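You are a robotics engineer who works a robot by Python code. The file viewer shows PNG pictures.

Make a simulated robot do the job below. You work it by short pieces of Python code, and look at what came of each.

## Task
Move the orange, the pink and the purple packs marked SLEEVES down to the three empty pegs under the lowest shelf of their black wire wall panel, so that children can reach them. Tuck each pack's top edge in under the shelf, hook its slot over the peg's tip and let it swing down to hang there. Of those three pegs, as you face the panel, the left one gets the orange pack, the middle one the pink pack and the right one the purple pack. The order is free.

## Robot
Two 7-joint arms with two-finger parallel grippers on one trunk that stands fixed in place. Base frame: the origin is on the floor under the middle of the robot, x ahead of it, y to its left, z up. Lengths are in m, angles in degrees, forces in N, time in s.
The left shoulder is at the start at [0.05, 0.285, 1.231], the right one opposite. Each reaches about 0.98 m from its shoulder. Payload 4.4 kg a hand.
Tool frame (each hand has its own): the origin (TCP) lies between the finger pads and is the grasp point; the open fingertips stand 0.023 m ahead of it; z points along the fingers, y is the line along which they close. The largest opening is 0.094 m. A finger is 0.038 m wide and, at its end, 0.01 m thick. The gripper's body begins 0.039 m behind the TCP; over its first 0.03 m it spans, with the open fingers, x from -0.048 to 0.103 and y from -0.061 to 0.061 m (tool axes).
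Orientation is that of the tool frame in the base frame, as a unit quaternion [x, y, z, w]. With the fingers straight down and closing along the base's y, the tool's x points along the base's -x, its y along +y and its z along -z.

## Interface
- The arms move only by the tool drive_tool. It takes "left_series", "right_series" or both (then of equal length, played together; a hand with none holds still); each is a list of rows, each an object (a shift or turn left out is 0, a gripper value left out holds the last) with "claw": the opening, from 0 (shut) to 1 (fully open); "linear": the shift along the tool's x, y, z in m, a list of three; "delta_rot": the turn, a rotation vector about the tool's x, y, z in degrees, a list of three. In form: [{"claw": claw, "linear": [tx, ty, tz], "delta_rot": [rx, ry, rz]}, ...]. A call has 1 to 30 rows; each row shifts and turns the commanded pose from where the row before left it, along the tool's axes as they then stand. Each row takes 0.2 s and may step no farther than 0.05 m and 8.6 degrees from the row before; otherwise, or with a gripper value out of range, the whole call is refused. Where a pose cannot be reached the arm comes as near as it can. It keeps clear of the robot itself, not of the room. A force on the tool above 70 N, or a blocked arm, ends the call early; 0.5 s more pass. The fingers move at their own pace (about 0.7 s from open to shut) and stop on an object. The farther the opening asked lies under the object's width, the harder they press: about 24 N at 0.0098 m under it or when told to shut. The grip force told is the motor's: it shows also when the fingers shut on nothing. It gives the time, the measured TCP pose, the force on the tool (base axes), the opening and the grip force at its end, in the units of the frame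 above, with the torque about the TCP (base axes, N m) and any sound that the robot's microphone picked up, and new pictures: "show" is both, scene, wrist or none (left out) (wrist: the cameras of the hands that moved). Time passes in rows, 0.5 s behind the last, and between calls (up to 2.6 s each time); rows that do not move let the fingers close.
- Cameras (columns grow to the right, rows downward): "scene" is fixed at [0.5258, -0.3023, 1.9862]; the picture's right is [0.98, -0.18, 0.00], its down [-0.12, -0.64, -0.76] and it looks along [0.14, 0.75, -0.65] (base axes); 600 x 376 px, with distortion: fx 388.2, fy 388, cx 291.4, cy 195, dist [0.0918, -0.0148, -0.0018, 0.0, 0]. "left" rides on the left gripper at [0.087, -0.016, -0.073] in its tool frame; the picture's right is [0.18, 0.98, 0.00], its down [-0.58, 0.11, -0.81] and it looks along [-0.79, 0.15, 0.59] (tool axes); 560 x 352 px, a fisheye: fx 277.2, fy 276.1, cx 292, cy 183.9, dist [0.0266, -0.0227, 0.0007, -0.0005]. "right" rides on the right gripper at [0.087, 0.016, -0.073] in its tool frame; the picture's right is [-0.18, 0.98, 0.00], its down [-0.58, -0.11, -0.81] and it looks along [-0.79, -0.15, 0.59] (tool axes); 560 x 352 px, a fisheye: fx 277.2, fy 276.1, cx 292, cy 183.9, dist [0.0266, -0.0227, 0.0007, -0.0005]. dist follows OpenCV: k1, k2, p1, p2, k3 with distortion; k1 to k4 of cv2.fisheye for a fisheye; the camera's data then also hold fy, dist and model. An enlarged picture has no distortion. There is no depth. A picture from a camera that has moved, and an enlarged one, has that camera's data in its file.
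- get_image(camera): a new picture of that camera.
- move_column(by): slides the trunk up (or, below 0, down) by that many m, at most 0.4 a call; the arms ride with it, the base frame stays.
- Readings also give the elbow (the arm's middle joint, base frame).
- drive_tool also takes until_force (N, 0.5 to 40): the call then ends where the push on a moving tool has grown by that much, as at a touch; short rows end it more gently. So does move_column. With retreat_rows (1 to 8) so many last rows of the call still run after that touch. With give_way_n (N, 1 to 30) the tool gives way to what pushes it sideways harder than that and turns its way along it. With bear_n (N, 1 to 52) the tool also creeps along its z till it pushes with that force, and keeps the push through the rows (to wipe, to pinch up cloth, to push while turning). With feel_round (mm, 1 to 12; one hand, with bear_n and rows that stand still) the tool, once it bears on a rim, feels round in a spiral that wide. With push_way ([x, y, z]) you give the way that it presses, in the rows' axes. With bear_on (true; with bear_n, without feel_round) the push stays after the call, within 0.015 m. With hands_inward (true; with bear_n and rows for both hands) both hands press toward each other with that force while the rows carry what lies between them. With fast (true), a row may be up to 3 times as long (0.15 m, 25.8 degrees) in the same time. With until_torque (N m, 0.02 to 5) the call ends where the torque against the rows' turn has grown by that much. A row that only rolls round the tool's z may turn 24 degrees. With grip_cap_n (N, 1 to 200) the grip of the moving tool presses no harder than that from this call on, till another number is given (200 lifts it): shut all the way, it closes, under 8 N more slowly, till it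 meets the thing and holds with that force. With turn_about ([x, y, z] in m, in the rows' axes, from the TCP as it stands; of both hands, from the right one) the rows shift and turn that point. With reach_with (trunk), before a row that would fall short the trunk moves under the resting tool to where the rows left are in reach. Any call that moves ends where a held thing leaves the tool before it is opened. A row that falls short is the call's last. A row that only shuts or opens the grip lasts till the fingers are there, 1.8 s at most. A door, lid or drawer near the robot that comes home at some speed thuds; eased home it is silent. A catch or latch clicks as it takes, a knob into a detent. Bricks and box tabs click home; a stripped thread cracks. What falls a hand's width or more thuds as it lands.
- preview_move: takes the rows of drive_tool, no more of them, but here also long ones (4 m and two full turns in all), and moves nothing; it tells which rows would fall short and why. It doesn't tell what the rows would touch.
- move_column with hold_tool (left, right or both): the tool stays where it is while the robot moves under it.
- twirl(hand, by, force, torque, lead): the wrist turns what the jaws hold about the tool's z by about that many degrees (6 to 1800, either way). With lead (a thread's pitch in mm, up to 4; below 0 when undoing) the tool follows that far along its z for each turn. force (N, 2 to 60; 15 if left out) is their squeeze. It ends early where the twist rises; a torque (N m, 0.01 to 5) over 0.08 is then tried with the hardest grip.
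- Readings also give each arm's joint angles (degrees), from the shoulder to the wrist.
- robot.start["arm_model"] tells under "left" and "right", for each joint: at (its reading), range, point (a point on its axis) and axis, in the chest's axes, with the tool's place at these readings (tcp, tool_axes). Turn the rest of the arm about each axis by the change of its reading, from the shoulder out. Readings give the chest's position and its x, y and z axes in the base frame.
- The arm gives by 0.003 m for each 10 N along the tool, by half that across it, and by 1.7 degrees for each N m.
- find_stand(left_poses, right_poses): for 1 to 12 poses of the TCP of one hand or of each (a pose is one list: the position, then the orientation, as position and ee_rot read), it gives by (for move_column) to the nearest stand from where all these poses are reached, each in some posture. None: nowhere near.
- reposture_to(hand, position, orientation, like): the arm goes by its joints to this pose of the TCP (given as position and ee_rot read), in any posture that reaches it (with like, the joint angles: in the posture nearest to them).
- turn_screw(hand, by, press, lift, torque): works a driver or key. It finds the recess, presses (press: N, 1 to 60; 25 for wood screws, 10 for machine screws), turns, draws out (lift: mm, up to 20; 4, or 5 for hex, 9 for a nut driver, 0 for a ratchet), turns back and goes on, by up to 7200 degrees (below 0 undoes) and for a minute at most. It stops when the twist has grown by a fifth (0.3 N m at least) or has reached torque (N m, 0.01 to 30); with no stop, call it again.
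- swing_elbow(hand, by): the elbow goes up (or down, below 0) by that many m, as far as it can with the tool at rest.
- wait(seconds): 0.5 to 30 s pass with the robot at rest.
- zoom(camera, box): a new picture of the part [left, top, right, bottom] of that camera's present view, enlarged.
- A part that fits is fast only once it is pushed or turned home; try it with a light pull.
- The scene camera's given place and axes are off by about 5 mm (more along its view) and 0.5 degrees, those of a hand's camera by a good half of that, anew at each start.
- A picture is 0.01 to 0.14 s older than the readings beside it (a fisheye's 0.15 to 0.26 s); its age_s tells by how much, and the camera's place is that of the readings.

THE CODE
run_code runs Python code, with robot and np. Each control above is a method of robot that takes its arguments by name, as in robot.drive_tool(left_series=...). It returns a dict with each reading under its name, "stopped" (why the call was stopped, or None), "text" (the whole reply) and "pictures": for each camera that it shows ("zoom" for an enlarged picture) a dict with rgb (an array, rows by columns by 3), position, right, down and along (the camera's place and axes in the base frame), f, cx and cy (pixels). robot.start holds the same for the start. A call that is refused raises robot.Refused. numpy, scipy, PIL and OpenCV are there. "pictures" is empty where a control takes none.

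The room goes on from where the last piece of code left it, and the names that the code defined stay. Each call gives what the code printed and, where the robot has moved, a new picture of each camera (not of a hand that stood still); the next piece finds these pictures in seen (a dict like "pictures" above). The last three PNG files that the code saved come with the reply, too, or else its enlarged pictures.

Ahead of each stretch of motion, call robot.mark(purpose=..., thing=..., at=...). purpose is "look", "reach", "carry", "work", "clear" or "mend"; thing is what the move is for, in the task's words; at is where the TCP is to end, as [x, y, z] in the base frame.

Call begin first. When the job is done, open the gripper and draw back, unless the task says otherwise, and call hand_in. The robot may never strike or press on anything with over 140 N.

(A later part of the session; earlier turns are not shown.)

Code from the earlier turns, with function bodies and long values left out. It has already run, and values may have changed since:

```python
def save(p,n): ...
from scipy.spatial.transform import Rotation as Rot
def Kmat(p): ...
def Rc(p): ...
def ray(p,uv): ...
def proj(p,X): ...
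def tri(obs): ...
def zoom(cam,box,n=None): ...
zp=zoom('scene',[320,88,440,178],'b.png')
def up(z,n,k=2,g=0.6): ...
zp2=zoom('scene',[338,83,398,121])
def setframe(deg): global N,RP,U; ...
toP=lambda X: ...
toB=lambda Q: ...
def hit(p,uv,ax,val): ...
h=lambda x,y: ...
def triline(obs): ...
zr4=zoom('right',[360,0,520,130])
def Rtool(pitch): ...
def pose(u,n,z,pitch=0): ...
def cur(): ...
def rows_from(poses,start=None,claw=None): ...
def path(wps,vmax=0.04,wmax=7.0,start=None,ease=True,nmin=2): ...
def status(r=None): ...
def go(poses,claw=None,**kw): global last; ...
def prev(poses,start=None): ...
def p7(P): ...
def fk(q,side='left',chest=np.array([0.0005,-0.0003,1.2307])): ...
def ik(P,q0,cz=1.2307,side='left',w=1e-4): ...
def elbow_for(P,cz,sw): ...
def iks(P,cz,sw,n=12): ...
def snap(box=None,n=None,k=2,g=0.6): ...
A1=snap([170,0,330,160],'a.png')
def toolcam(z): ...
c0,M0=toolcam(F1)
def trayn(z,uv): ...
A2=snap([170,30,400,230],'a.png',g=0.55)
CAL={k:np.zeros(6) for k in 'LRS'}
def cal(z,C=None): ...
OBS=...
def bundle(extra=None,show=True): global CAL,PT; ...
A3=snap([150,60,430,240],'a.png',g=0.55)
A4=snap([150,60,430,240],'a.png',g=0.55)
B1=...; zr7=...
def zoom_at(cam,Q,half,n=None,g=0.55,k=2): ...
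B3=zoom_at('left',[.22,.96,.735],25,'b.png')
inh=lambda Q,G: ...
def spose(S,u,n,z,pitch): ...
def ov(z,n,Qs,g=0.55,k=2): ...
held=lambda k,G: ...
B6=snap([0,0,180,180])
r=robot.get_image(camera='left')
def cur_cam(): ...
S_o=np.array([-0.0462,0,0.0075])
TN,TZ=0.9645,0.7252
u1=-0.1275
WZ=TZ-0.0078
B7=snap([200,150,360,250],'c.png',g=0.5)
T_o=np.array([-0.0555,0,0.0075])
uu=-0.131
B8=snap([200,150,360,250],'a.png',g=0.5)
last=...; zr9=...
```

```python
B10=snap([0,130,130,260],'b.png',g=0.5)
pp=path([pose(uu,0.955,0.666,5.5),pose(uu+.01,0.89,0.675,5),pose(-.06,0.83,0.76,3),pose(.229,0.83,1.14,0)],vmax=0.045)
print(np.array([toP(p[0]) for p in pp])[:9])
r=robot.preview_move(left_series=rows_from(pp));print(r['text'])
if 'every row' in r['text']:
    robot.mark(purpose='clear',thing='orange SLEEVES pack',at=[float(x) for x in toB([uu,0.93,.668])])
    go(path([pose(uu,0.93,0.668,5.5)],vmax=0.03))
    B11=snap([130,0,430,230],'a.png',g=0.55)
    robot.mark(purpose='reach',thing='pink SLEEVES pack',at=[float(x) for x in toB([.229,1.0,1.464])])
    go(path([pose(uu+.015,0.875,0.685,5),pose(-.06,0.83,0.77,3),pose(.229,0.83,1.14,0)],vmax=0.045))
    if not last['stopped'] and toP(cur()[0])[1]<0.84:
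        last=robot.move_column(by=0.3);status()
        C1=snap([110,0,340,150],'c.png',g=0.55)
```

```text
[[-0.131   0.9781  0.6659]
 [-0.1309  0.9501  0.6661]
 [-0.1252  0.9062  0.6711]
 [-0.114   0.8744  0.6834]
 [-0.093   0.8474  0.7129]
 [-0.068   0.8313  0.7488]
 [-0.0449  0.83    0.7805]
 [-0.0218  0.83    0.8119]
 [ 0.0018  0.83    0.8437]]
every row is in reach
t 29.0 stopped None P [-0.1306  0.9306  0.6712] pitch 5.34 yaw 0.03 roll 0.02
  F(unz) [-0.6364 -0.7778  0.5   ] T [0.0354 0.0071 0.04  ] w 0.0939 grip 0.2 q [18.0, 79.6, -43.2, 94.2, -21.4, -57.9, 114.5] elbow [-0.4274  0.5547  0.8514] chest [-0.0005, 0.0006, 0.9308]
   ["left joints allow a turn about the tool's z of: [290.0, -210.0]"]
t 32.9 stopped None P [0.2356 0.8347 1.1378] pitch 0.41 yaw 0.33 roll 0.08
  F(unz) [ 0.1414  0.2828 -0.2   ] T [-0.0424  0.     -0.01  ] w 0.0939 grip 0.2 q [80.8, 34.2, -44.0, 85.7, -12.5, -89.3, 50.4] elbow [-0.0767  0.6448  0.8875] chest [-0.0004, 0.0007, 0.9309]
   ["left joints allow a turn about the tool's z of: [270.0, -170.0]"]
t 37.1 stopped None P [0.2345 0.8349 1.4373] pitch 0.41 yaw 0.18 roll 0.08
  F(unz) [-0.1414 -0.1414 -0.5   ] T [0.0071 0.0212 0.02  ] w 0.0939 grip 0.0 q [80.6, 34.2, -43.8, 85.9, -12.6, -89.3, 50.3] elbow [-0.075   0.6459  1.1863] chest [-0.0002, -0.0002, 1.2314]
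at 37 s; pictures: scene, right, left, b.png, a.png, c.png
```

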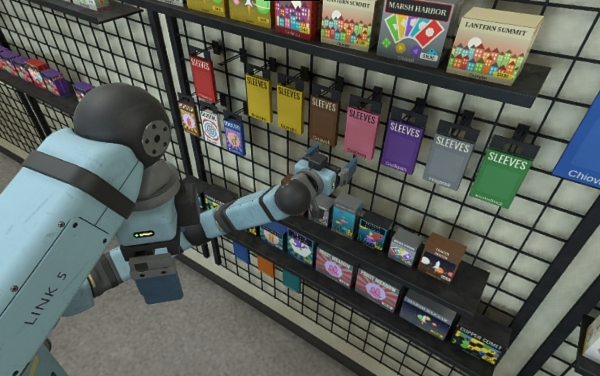

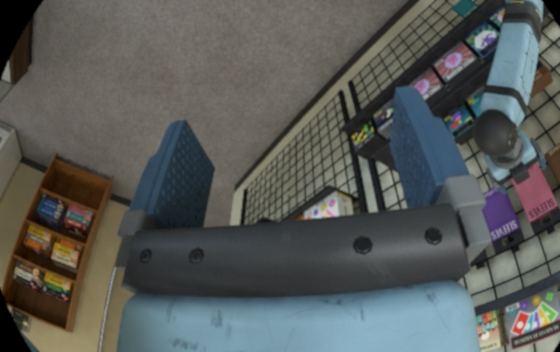

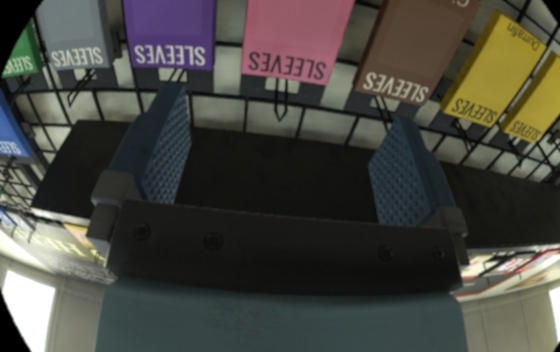

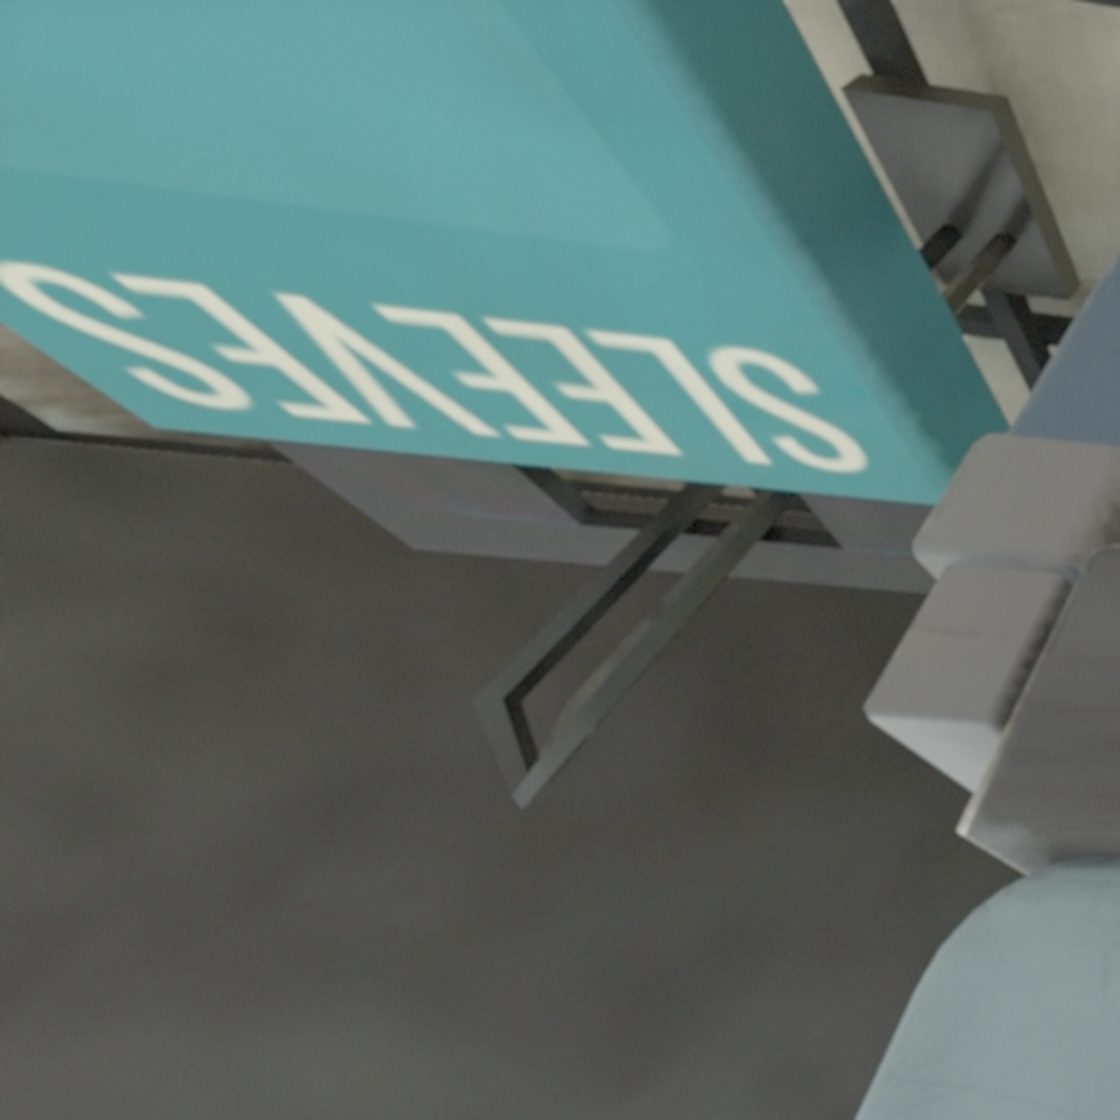

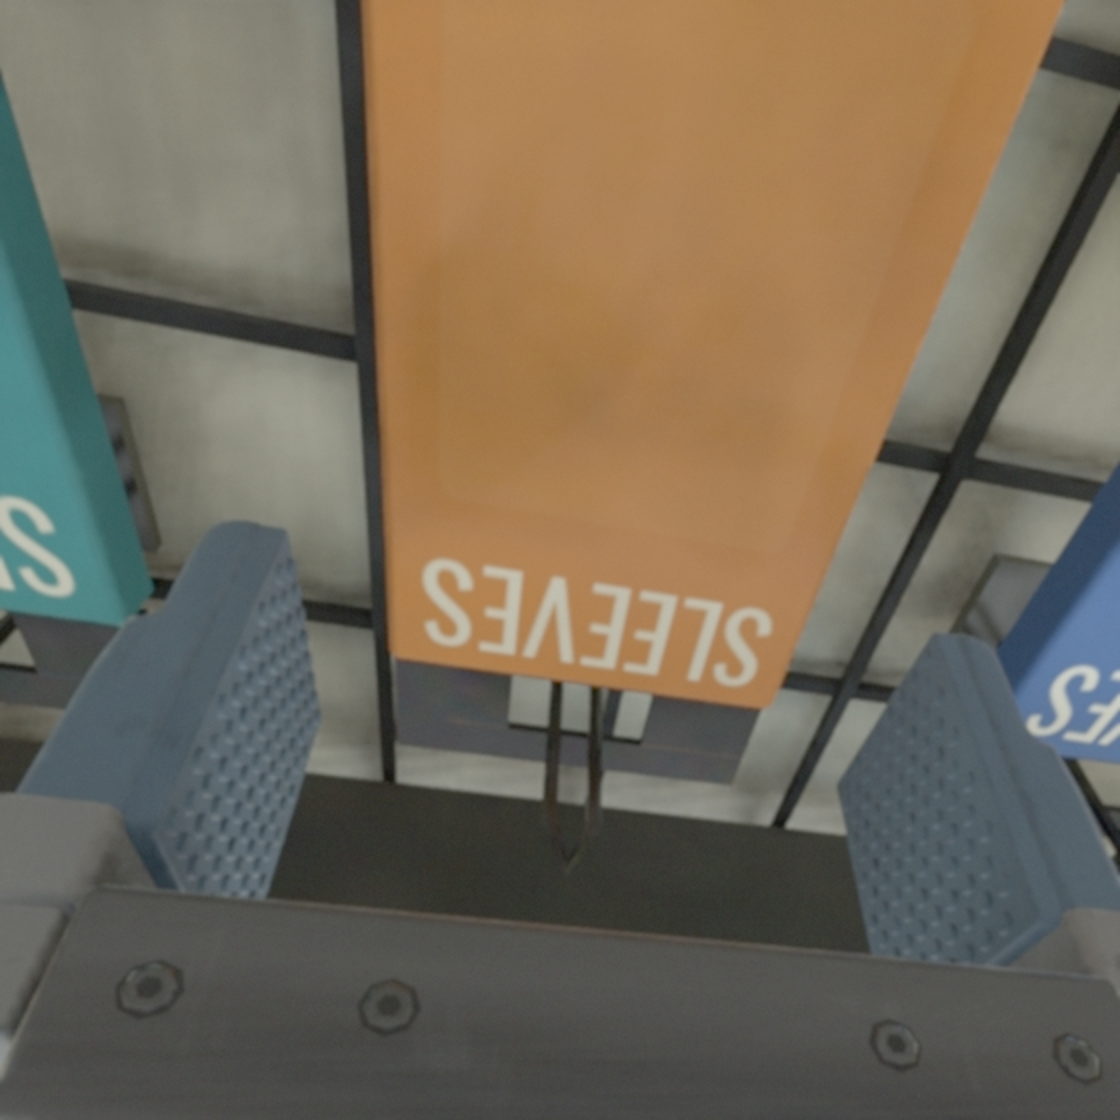

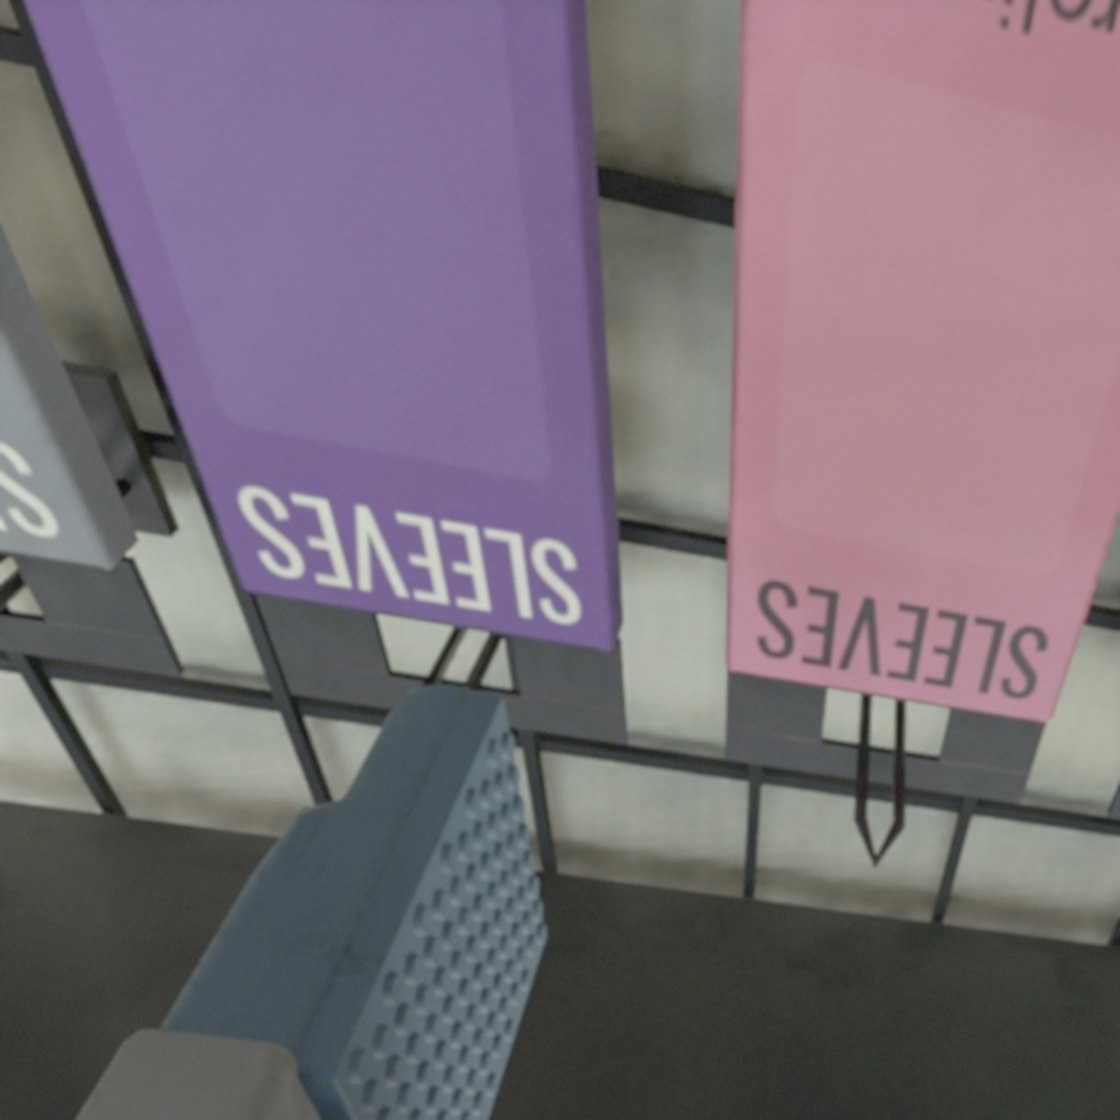

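```python
OBS['pTL']=[(zp2,h(206,463)),(C1,h(1050,723))];OBS['pTR']=[(zp2,h(812,653)),(C1,h(728,671))]
OBS['pslotL']=[(zp2,h(426,349)),(C1,h(940,760))];OBS['pslotR']=[(zp2,h(665,420)),(C1,h(821,743))]
OBS['phTL']=[(zp2,h(248,219)),(C1,h(1023,799))];OBS['phTR']=[(zp2,h(874,402)),(C1,h(725,757))]
OBS['ptip']=[(zp2,h(397,472)),(C1,h(875,865))]
OBS['uTL']=[(zp,(341,130)),(C1,h(613,652))];OBS['uTR']=[(zp,(478,171)),(C1,h(243,592))]
OBS['ttip'].append((B10,h(520,805)));OBS['tip1'].append((B11,h(568,872)));OBS['tTR'].append((B10,h(153,428)))
bundle(show=False);print(CAL)
for k in ('oTL','oTR','oslotL','oslotR','otip','pTL','pTR','pslotL','pslotR','phTL','phTR','ptip','uTL','uTR','tip1','ttip','tip2','tip3'): print(k,PT[k],tri([(cal(z),uv) for z,uv in OBS[k]])[1])
def mono(z,a,b,w=0.0872):
    z=cal(z);o=toP(z['position']);da=toP(ray(z,h(*a)));db=toP(ray(z,h(*b)));da/=np.linalg.norm(da[1:]);db/=np.linalg.norm(db[1:]);k=w/abs(da[0]-db[0]);return o+k*(da+db)/2
print(mono(A1,(1002,622),(522,540)),mono(A2,(820,639),(246,560)),mono(C1,(1050,723),(728,671)),mono(C1,(613,652),(243,592)),mono(B11,(769,710),(392,659)))
print(toP(cur_cam()[0]))
```

```text
{'L': array([ 0.0028,  0.0006,  0.0009,  0.0017, -0.0025,  0.0008]), 'R': array([-0.0007, -0.004 , -0.0004,  0.0017,  0.0021,  0.0005]), 'S': array([-0.0029,  0.0048, -0.0022, -0.0016,  0.0026,  0.002 ])}
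oTL [-0.2772  1.0009  1.4966] [0.0008, 0.0006, 0.0008, 0.0008]
oTR [-0.1906  0.9998  1.496 ] [0.0009, 0.0009, 0.0003, 0.0005]
oslotL [-0.2504  1.0065  1.5175] [0.0002, 0.0004, 0.0006]
oslotR [-0.2168  1.0065  1.5178] [0.0002, 0.0007, 0.0006]
otip [-0.2336  0.9637  1.5238] [0.0, 0.0005, 0.0005]
pTL [0.1855 0.9972 1.4953] [0.0, 0.0]
pTR [0.2716 0.9967 1.4951] [0.0004, 0.0004]
pslotL [0.2115 1.0038 1.5163] [0.0, 0.0]
pslotR [0.2457 1.0034 1.5165] [0.0001, 0.0001]
phTL [0.1841 1.0052 1.5262] [0.0001, 0.0001]
phTR [0.2723 1.0042 1.5265] [0.0001, 0.0001]
ptip [0.2285 0.9618 1.5222] [0.0002, 0.0002]
uTL [0.3005 0.9976 1.4956] [0.0004, 0.0004]
uTR [0.3861 0.9968 1.4954] [0.0008, 0.0008]
tip1 [-0.1315  0.9613  0.7238] [0.0017, 0.0019, 0.0002]
ttip [0.0073 0.9617 0.7231] [0.0004, 0.0009, 0.001, 0.0008]
tip2 [0.1455 0.9614 0.7245] [0.0005, 0.0016, 0.0005, 0.0016]
tip3 [0.2833 0.9584 0.7282] [0.001, 0.001]
[-0.2345  1.0017  1.4974] [-0.2334  1.0019  1.4977] [0.2282 1.0006 1.4974] [0.3444 0.9997 1.497 ] [-0.1317  0.9969  0.6995]
[0.2346 0.8335 1.4364]
at 37 s; pictures: none, as the robot has not moved
```

```python
go(path([pose(.2285,.945,1.465)]))
C2=snap([170,30,400,230],'a.png',g=0.55);print(toP(cur_cam()[0]))
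```

```text
t 38.4 stopped None P [0.2284 0.9441 1.4668] pitch 0.06 yaw -0.21 roll 0.29
  F(unz) [ 0.6364 -0.3536  0.7   ] T [-0.     -0.0141 -0.01  ] w 0.0939 grip 0.0 q [86.5, 31.9, -42.2, 65.0, -11.9, -72.4, 48.4] elbow [-0.0588  0.6417  1.2222] chest [-0.0001, -0.0004, 1.2314]
   ["left joints allow a turn about the tool's z of: [260.0, -160.0]"]
[0.2273 0.9431 1.4674]
at 38 s; pictures: scene, left, a.png
```

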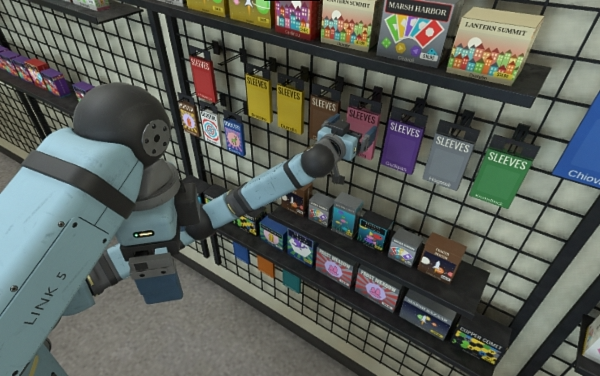

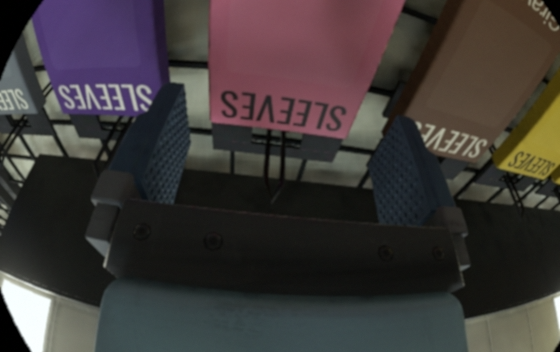

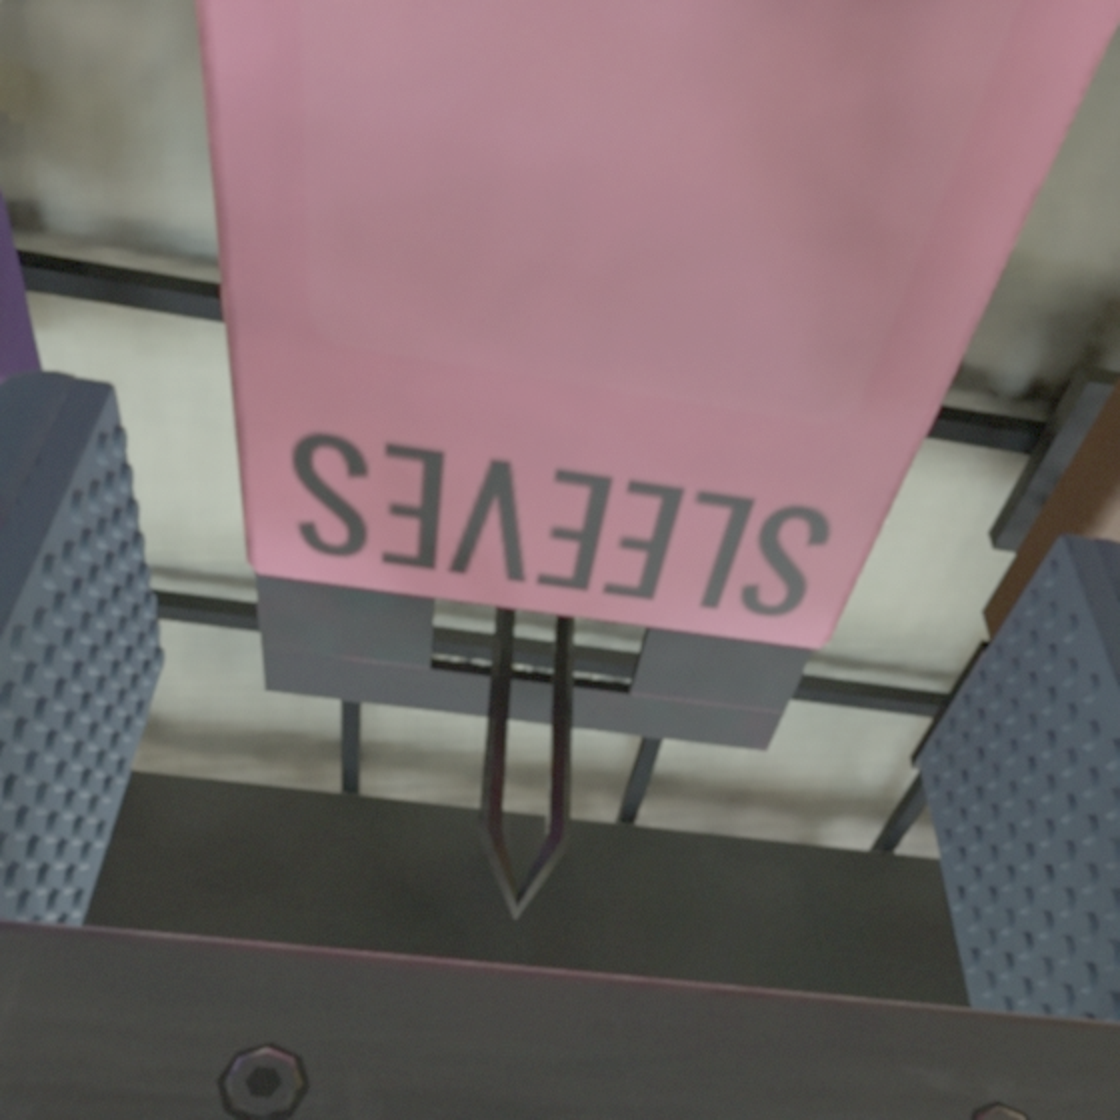

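```python
cnom=np.mean([toolcam(z)[0] for z in (A1,A2,A3,A4,B1,B6,B8,B11,C1,C2)],axis=0);print(cnom)
def cam_tcp(z):
    R=Rot.from_matrix(Rc(z)@np.linalg.inv(M0));return z['position']-R.apply(cnom),R
def rel(z,a,b): return mono(z,a,b)-toP(cam_tcp(z)[0])
ro=rel(A2,(820,639),(246,560));rp=rel(C2,(826,650),(251,573));print(ro,rp,rel(A3,(793,823),(216,772)))
d=rp-np.array([0,0.0015,0.034]);p0=toP(cur()[0]);tg=p0+d;print(d,tg)
assert abs(d[0])<0.004 and 0.045<d[1]<0.062 and abs(d[2])<0.008
go(path([pose(tg[0],tg[1]-.029,tg[2]+.001),pose(*tg)],vmax=0.02))
last=robot.drive_tool(left_series=[{'claw':0.0}]);status()
C3=snap([150,60,430,240],'a.png',g=0.55)
zz=zoom('scene',[300,80,430,180]);up(zz,'b.png')
```

```text
[ 0.0872 -0.017  -0.0728]
[0.0013 0.0574 0.0297] [0.0005 0.0557 0.0304] [-0.0003 -0.0002  0.0355]
[ 0.0005  0.0542 -0.0036] [0.2289 0.9983 1.4632]
t 39.5 stopped None P [0.2287 1.0003 1.4626] pitch -0.37 yaw 0.05 roll -0.16
  F(unz) [0.8485 0.1414 0.1   ] T [-0.0071  0.0071  0.03  ] w 0.0939 grip 0.1 q [90.0, 29.6, -43.8, 51.5, -12.7, -62.7, 50.8] elbow [-0.0387  0.6409  1.2462] chest [-0.0001, -0.0004, 1.2311]
   ["left joints allow a turn about the tool's z of: [250.0, -140.0]"]
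t 40.4 stopped None P [0.2283 0.9996 1.4637] pitch -0.22 yaw -0.10 roll -0.09
  F(unz) [-0.6364  0.0707  0.1   ] T [-0.0071 -0.0071  0.01  ] w 0.0866 grip 23.8 q [89.9, 29.7, -43.7, 51.8, -12.7, -62.8, 50.8] elbow [-0.0387  0.6409  1.2462] chest [-0.0002, -0.0003, 1.2311]
   ["left joints allow a turn about the tool's z of: [250.0, -140.0]"]
at 40 s; pictures: scene, left, a.png, b.png
```

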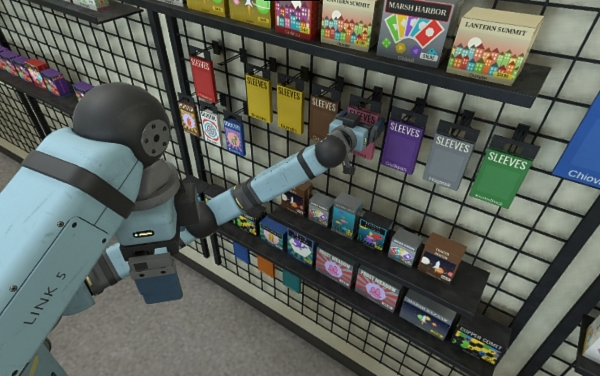

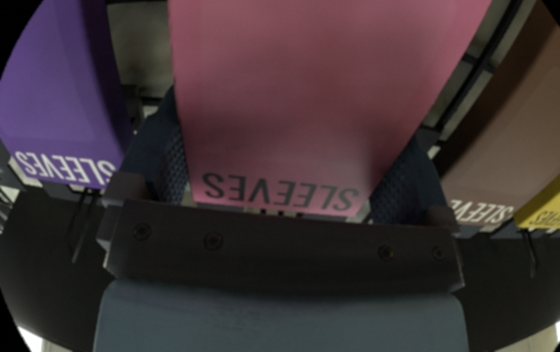

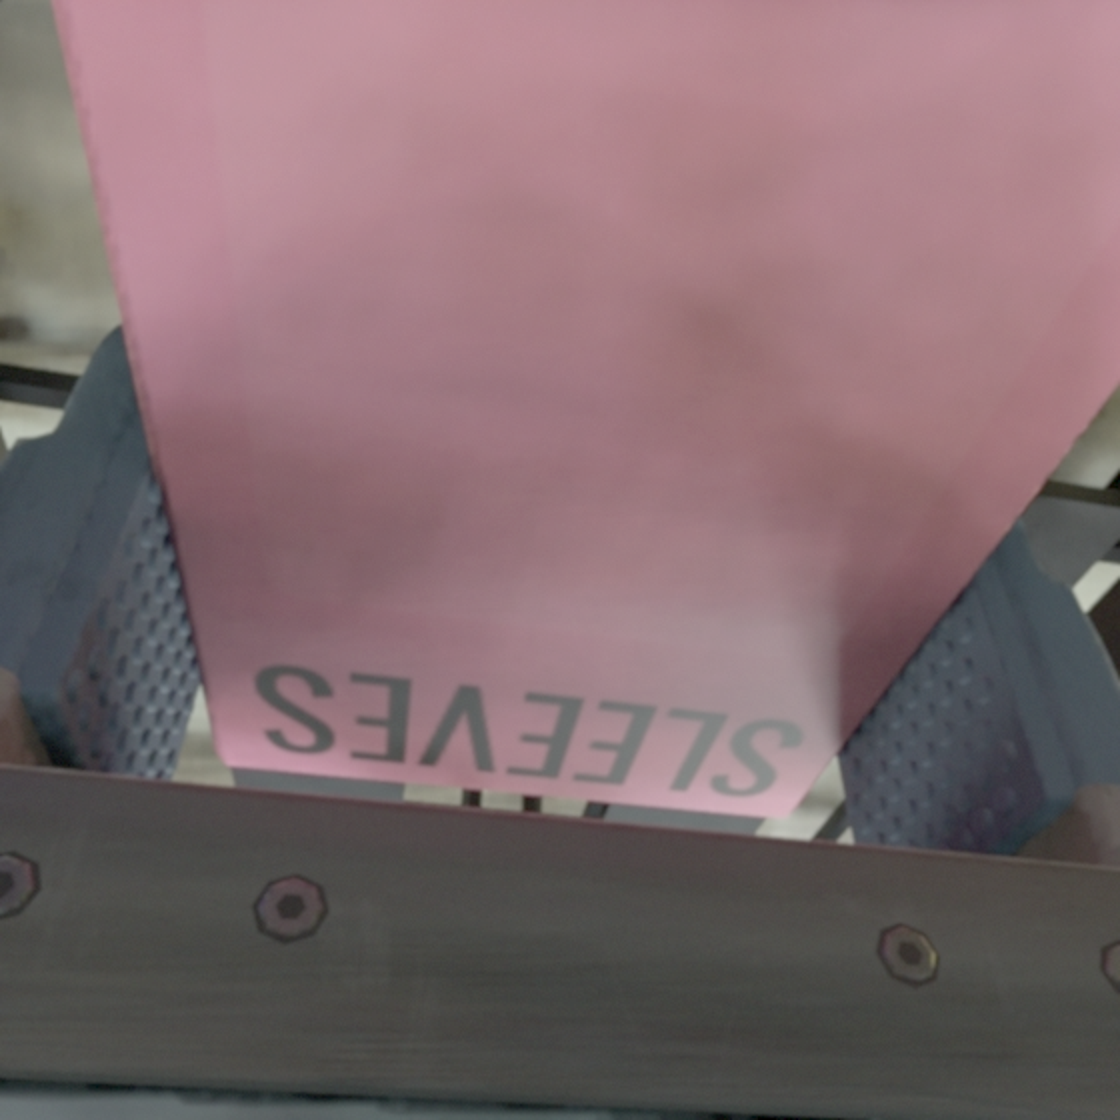

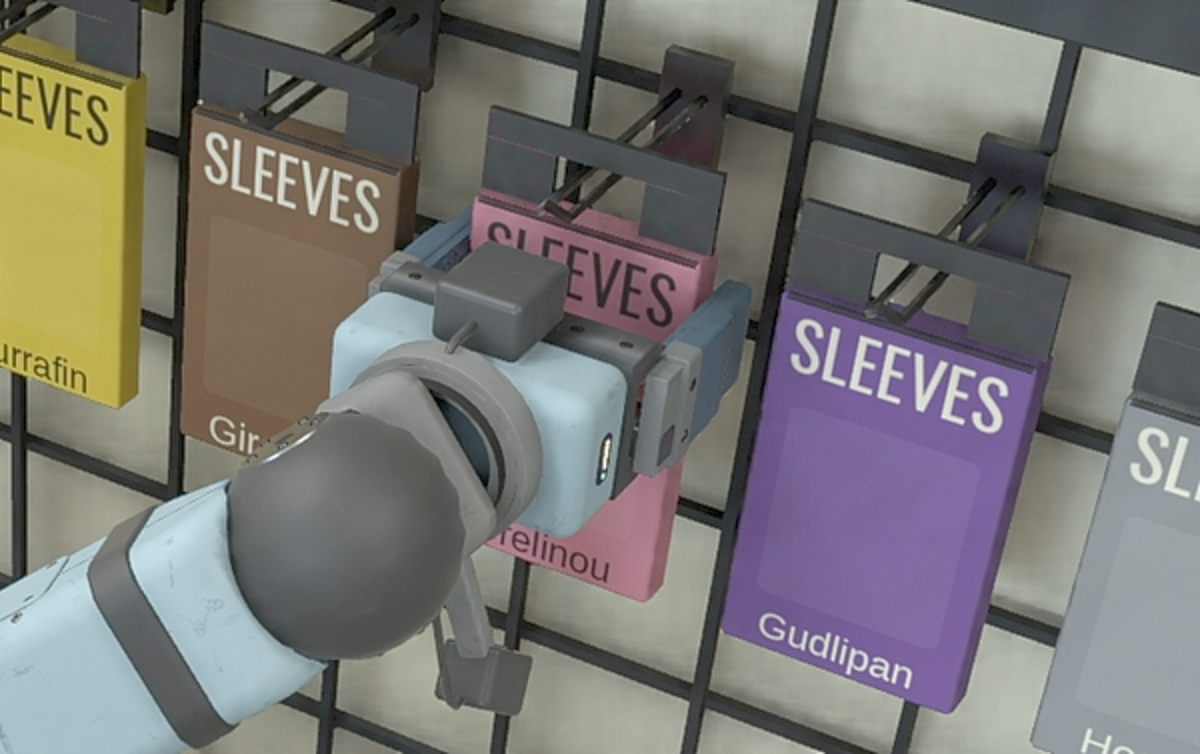

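```python
print(rel(C3,(791,817),(220,766)))
def unhook():
    u,n,z=toP(cur()[0])
    return go(path([pose(u,n-.010,z+.0085),pose(u,n-.028,z+.013),pose(u,n-.060,z+.0145)],vmax=0.012,ease=False),until_force=5)
u2=0.1465
robot.mark(purpose='carry',thing='pink SLEEVES pack',at=[float(x) for x in toB([u2,0.992,.666])])
unhook()
zz=zoom('scene',[290,80,420,180]);up(zz,'b.png')
C4=snap([150,60,430,240])
if not last['stopped'] and last['left_width']>0.08:
    pp=path([pose(.222,.87,1.455,2),pose(.2,.82,1.32,5),pose(u2,.815,1.0,10)],vmax=0.045)
    r=robot.preview_move(left_series=rows_from(pp));print(r['text'])
    if 'every row' in r['text']:
        go(pp)
        if not last['stopped'] and toP(cur()[0])[1]<0.83:
            last=robot.move_column(by=-0.3);status()
            C5=snap([20,0,200,150]);ov(C5,'a.png',[[.2855,TN,TZ]])
            C6=snap([150,60,430,240],'c.png',g=0.55)
```

```text
[-0.0006  0.0011  0.0362]
t 43.3 stopped None P [0.2292 0.9388 1.4783] pitch -0.41 yaw -0.03 roll -0.08
  F(unz) [-0.7778 -0.495  -1.3   ] T [-0.0141  0.      0.01  ] w 0.0866 grip 23.4 q [87.3, 31.6, -42.4, 65.1, -11.9, -73.0, 48.4] elbow [-0.0555  0.642   1.2275] chest [-0.0001, -0.0003, 1.2311]
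   ["left joints allow a turn about the tool's z of: [260.0, -160.0]"]
every row is in reach
t 46.9 stopped None P [0.1468 0.8118 0.9994] pitch 10.22 yaw 0.19 roll -0.05
  F(unz) [-0.7071  0.1414 -1.3   ] T [-0.0141  0.      0.    ] w 0.0866 grip 23.8 q [37.2, 47.9, -46.4, 100.0, -21.1, -83.7, 84.1] elbow [-0.2478  0.584   1.0064] chest [-0.0002, -0.0003, 1.2314]
   ["left joints allow a turn about the tool's z of: [300.0, -140.0]"]
t 51.0 stopped None P [0.147  0.8115 0.7002] pitch 10.11 yaw 0.09 roll -0.02
  F(unz) [-0.8485 -0.8485 -0.7   ] T [ 0.0141  0.0141 -0.01  ] w 0.0866 grip 24.3 q [37.3, 47.9, -46.4, 100.0, -21.1, -83.6, 84.0] elbow [-0.2459  0.5848  0.7067] chest [-0.0005, -0.0009, 0.931]
at 51 s; pictures: scene, right, left, b.png, a.png, c.png
```

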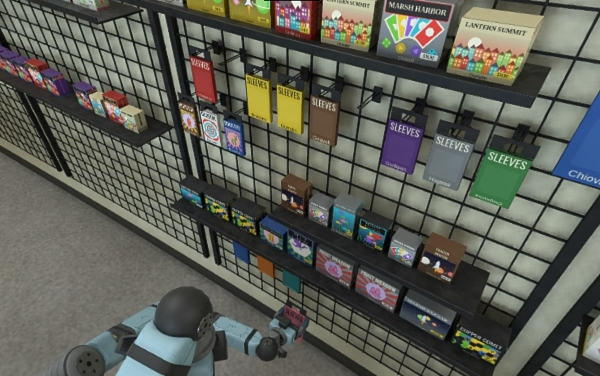

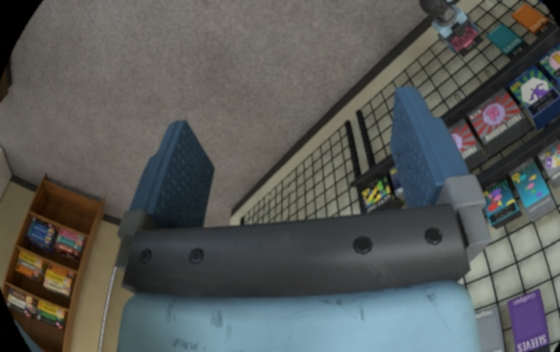

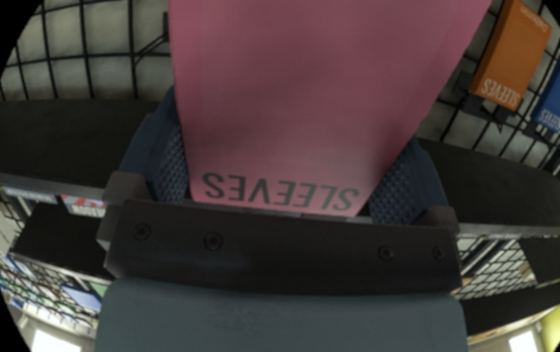

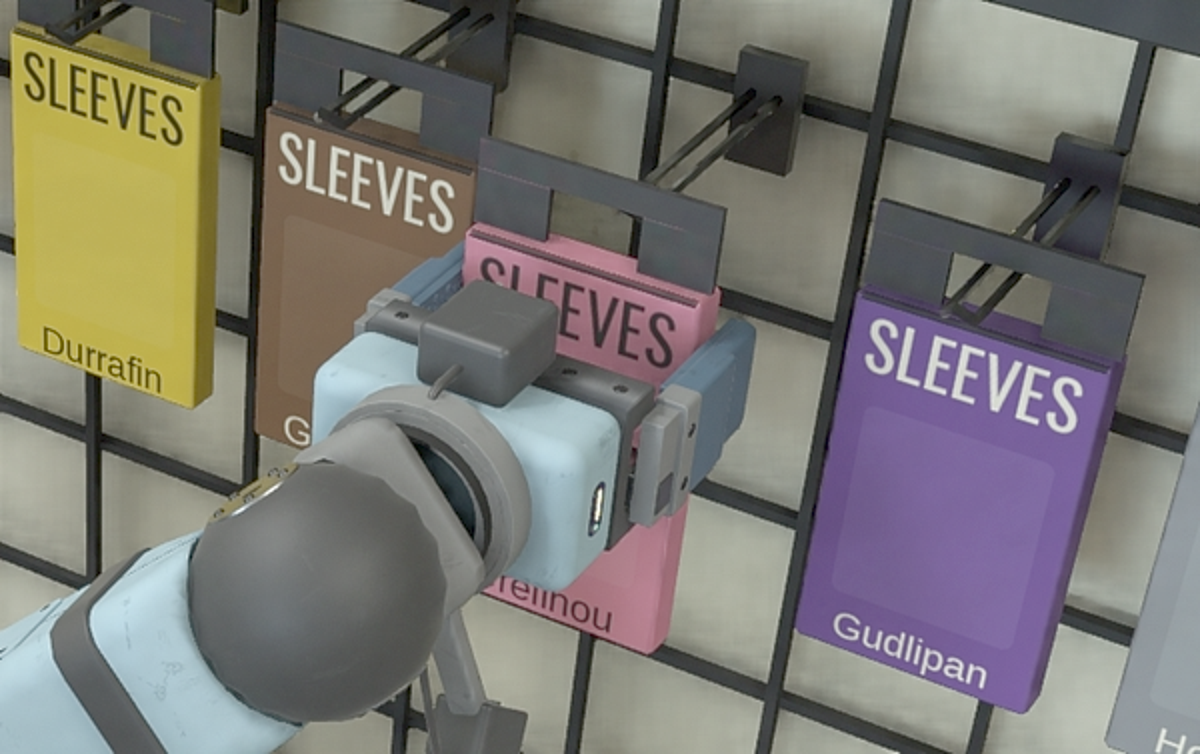

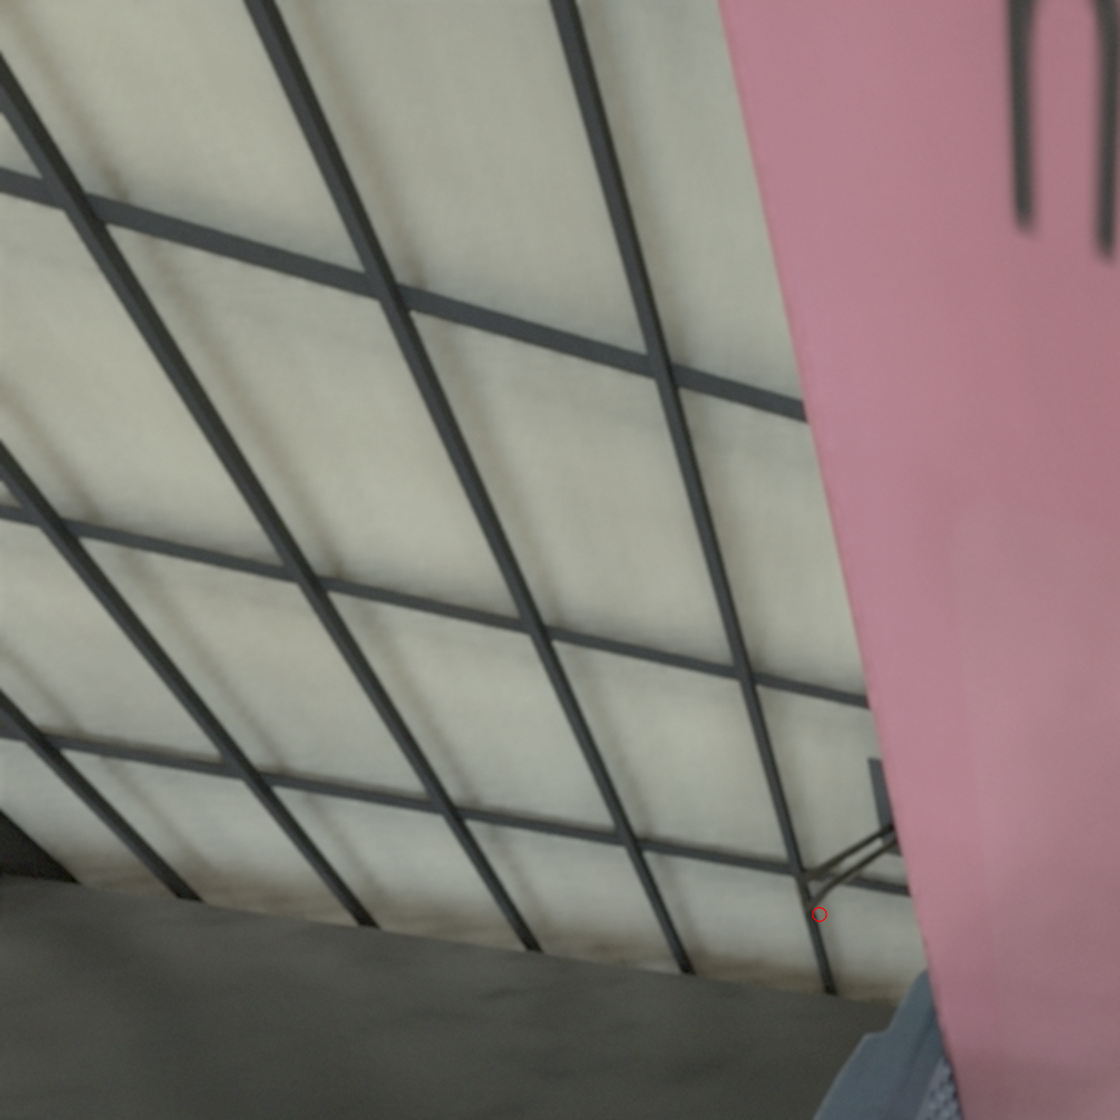

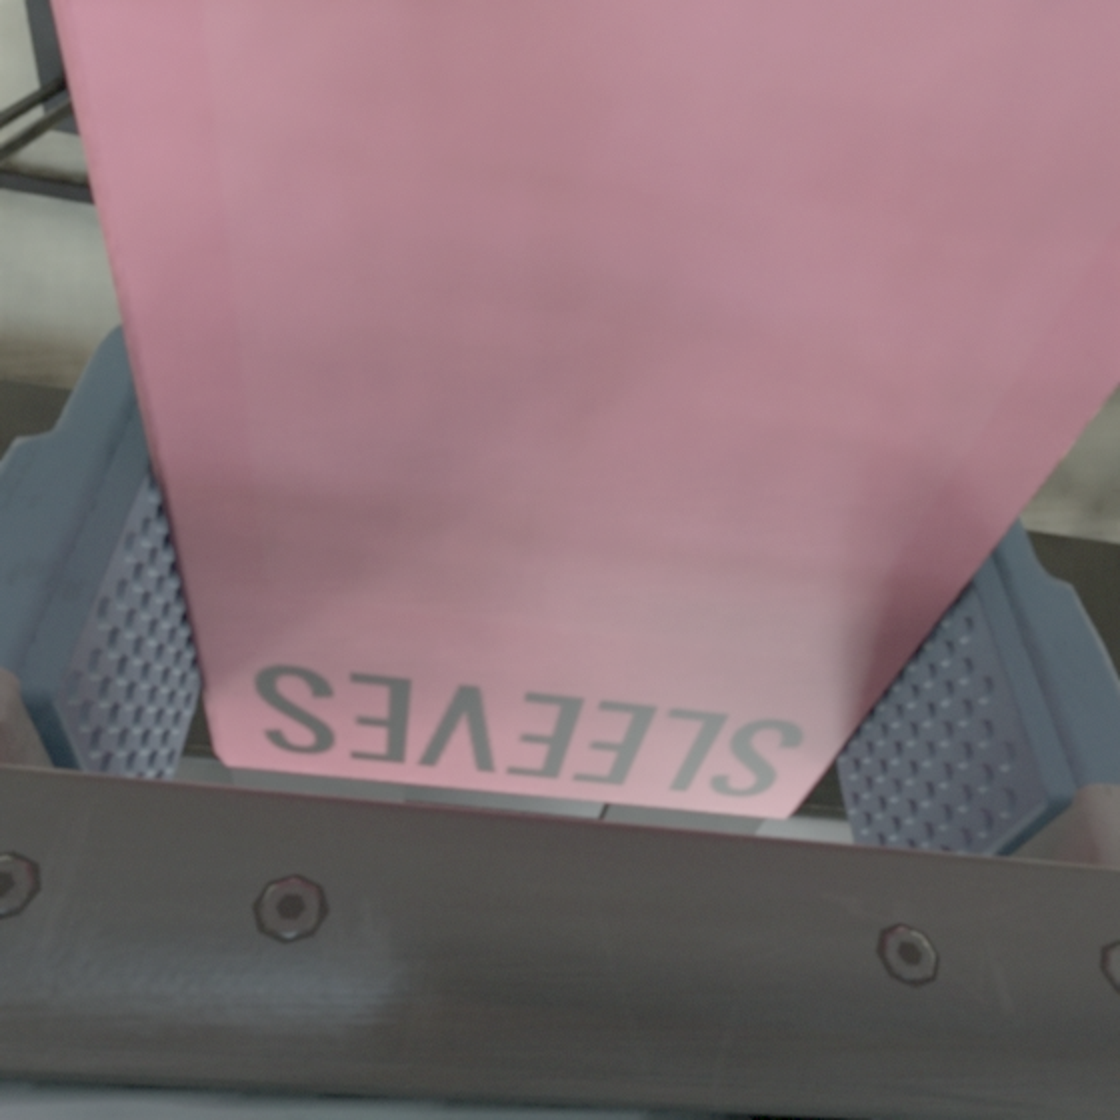

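```python
OBS['tip3'].append((C5,h(806,910)));bundle(show=False)
for k in ('tip1','ttip','tip2','tip3'): print(k,PT[k],tri([(cal(z),uv) for z,uv in OBS[k]])[1])
print(hit(cal(C5),h(806,910),1,0.962),hit(cal(B1),h(806,909),1,0.962))
S_p=np.array([-0.0465,0,0.0087]);TN,TZ=0.9625,0.7242;WZ=TZ-0.0078;u2=0.1468
go(path([spose(S_p,u2,0.90,0.741,25),spose(S_p,u2,TN-0.02,TZ+0.009,30)],vmax=0.03,wmax=6))
print('slot',toP(cur()[0]+cur()[1].apply(S_p)))
C7=snap([0,60,180,240]);ov(C7,'a.png',[[.286,TN,TZ]]);g=cam_tcp(C7);print(toP(g[0]+g[1].apply(S_p)))
zr9=zoom('right',[440,30,510,100]);zr9['cam']='R';ov(zr9,'b.png',[[u2,TN,TZ],toP(cur()[0]+cur()[1].apply(S_p))])
```

```text
tip1 [-0.1314  0.9611  0.7234] [0.0017, 0.0015, 0.0002]
ttip [0.0075 0.9616 0.7228] [0.0008, 0.0009, 0.0011, 0.0007]
tip2 [0.1463 0.9616 0.7241] [0.0005, 0.0016, 0.0008, 0.0017]
tip3 [0.2871 0.9608 0.7227] [0.0024, 0.0001, 0.0023]
[0.2888 0.962  0.7232] [0.0075 0.962  0.7227]
t 52.5 stopped None P [0.1458 0.912  0.6973] pitch 30.29 yaw 0.26 roll 0.20
  F(unz) [-0.1414  0.7071 -0.5   ] T [ 0.0071 -0.0071 -0.03  ] w 0.0866 grip 24.2 q [45.3, 45.8, -41.0, 83.6, 3.4, -75.5, 70.5] elbow [-0.2125  0.601   0.73  ] chest [-0.0003, -0.0009, 0.9308]
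   ["left joints allow a turn about the tool's z of: [290.0, -170.0]"]
slot [0.1458 0.943  0.7331]
[0.1463 0.9431 0.7333]
at 52 s; pictures: scene, left, a.png, b.png
```

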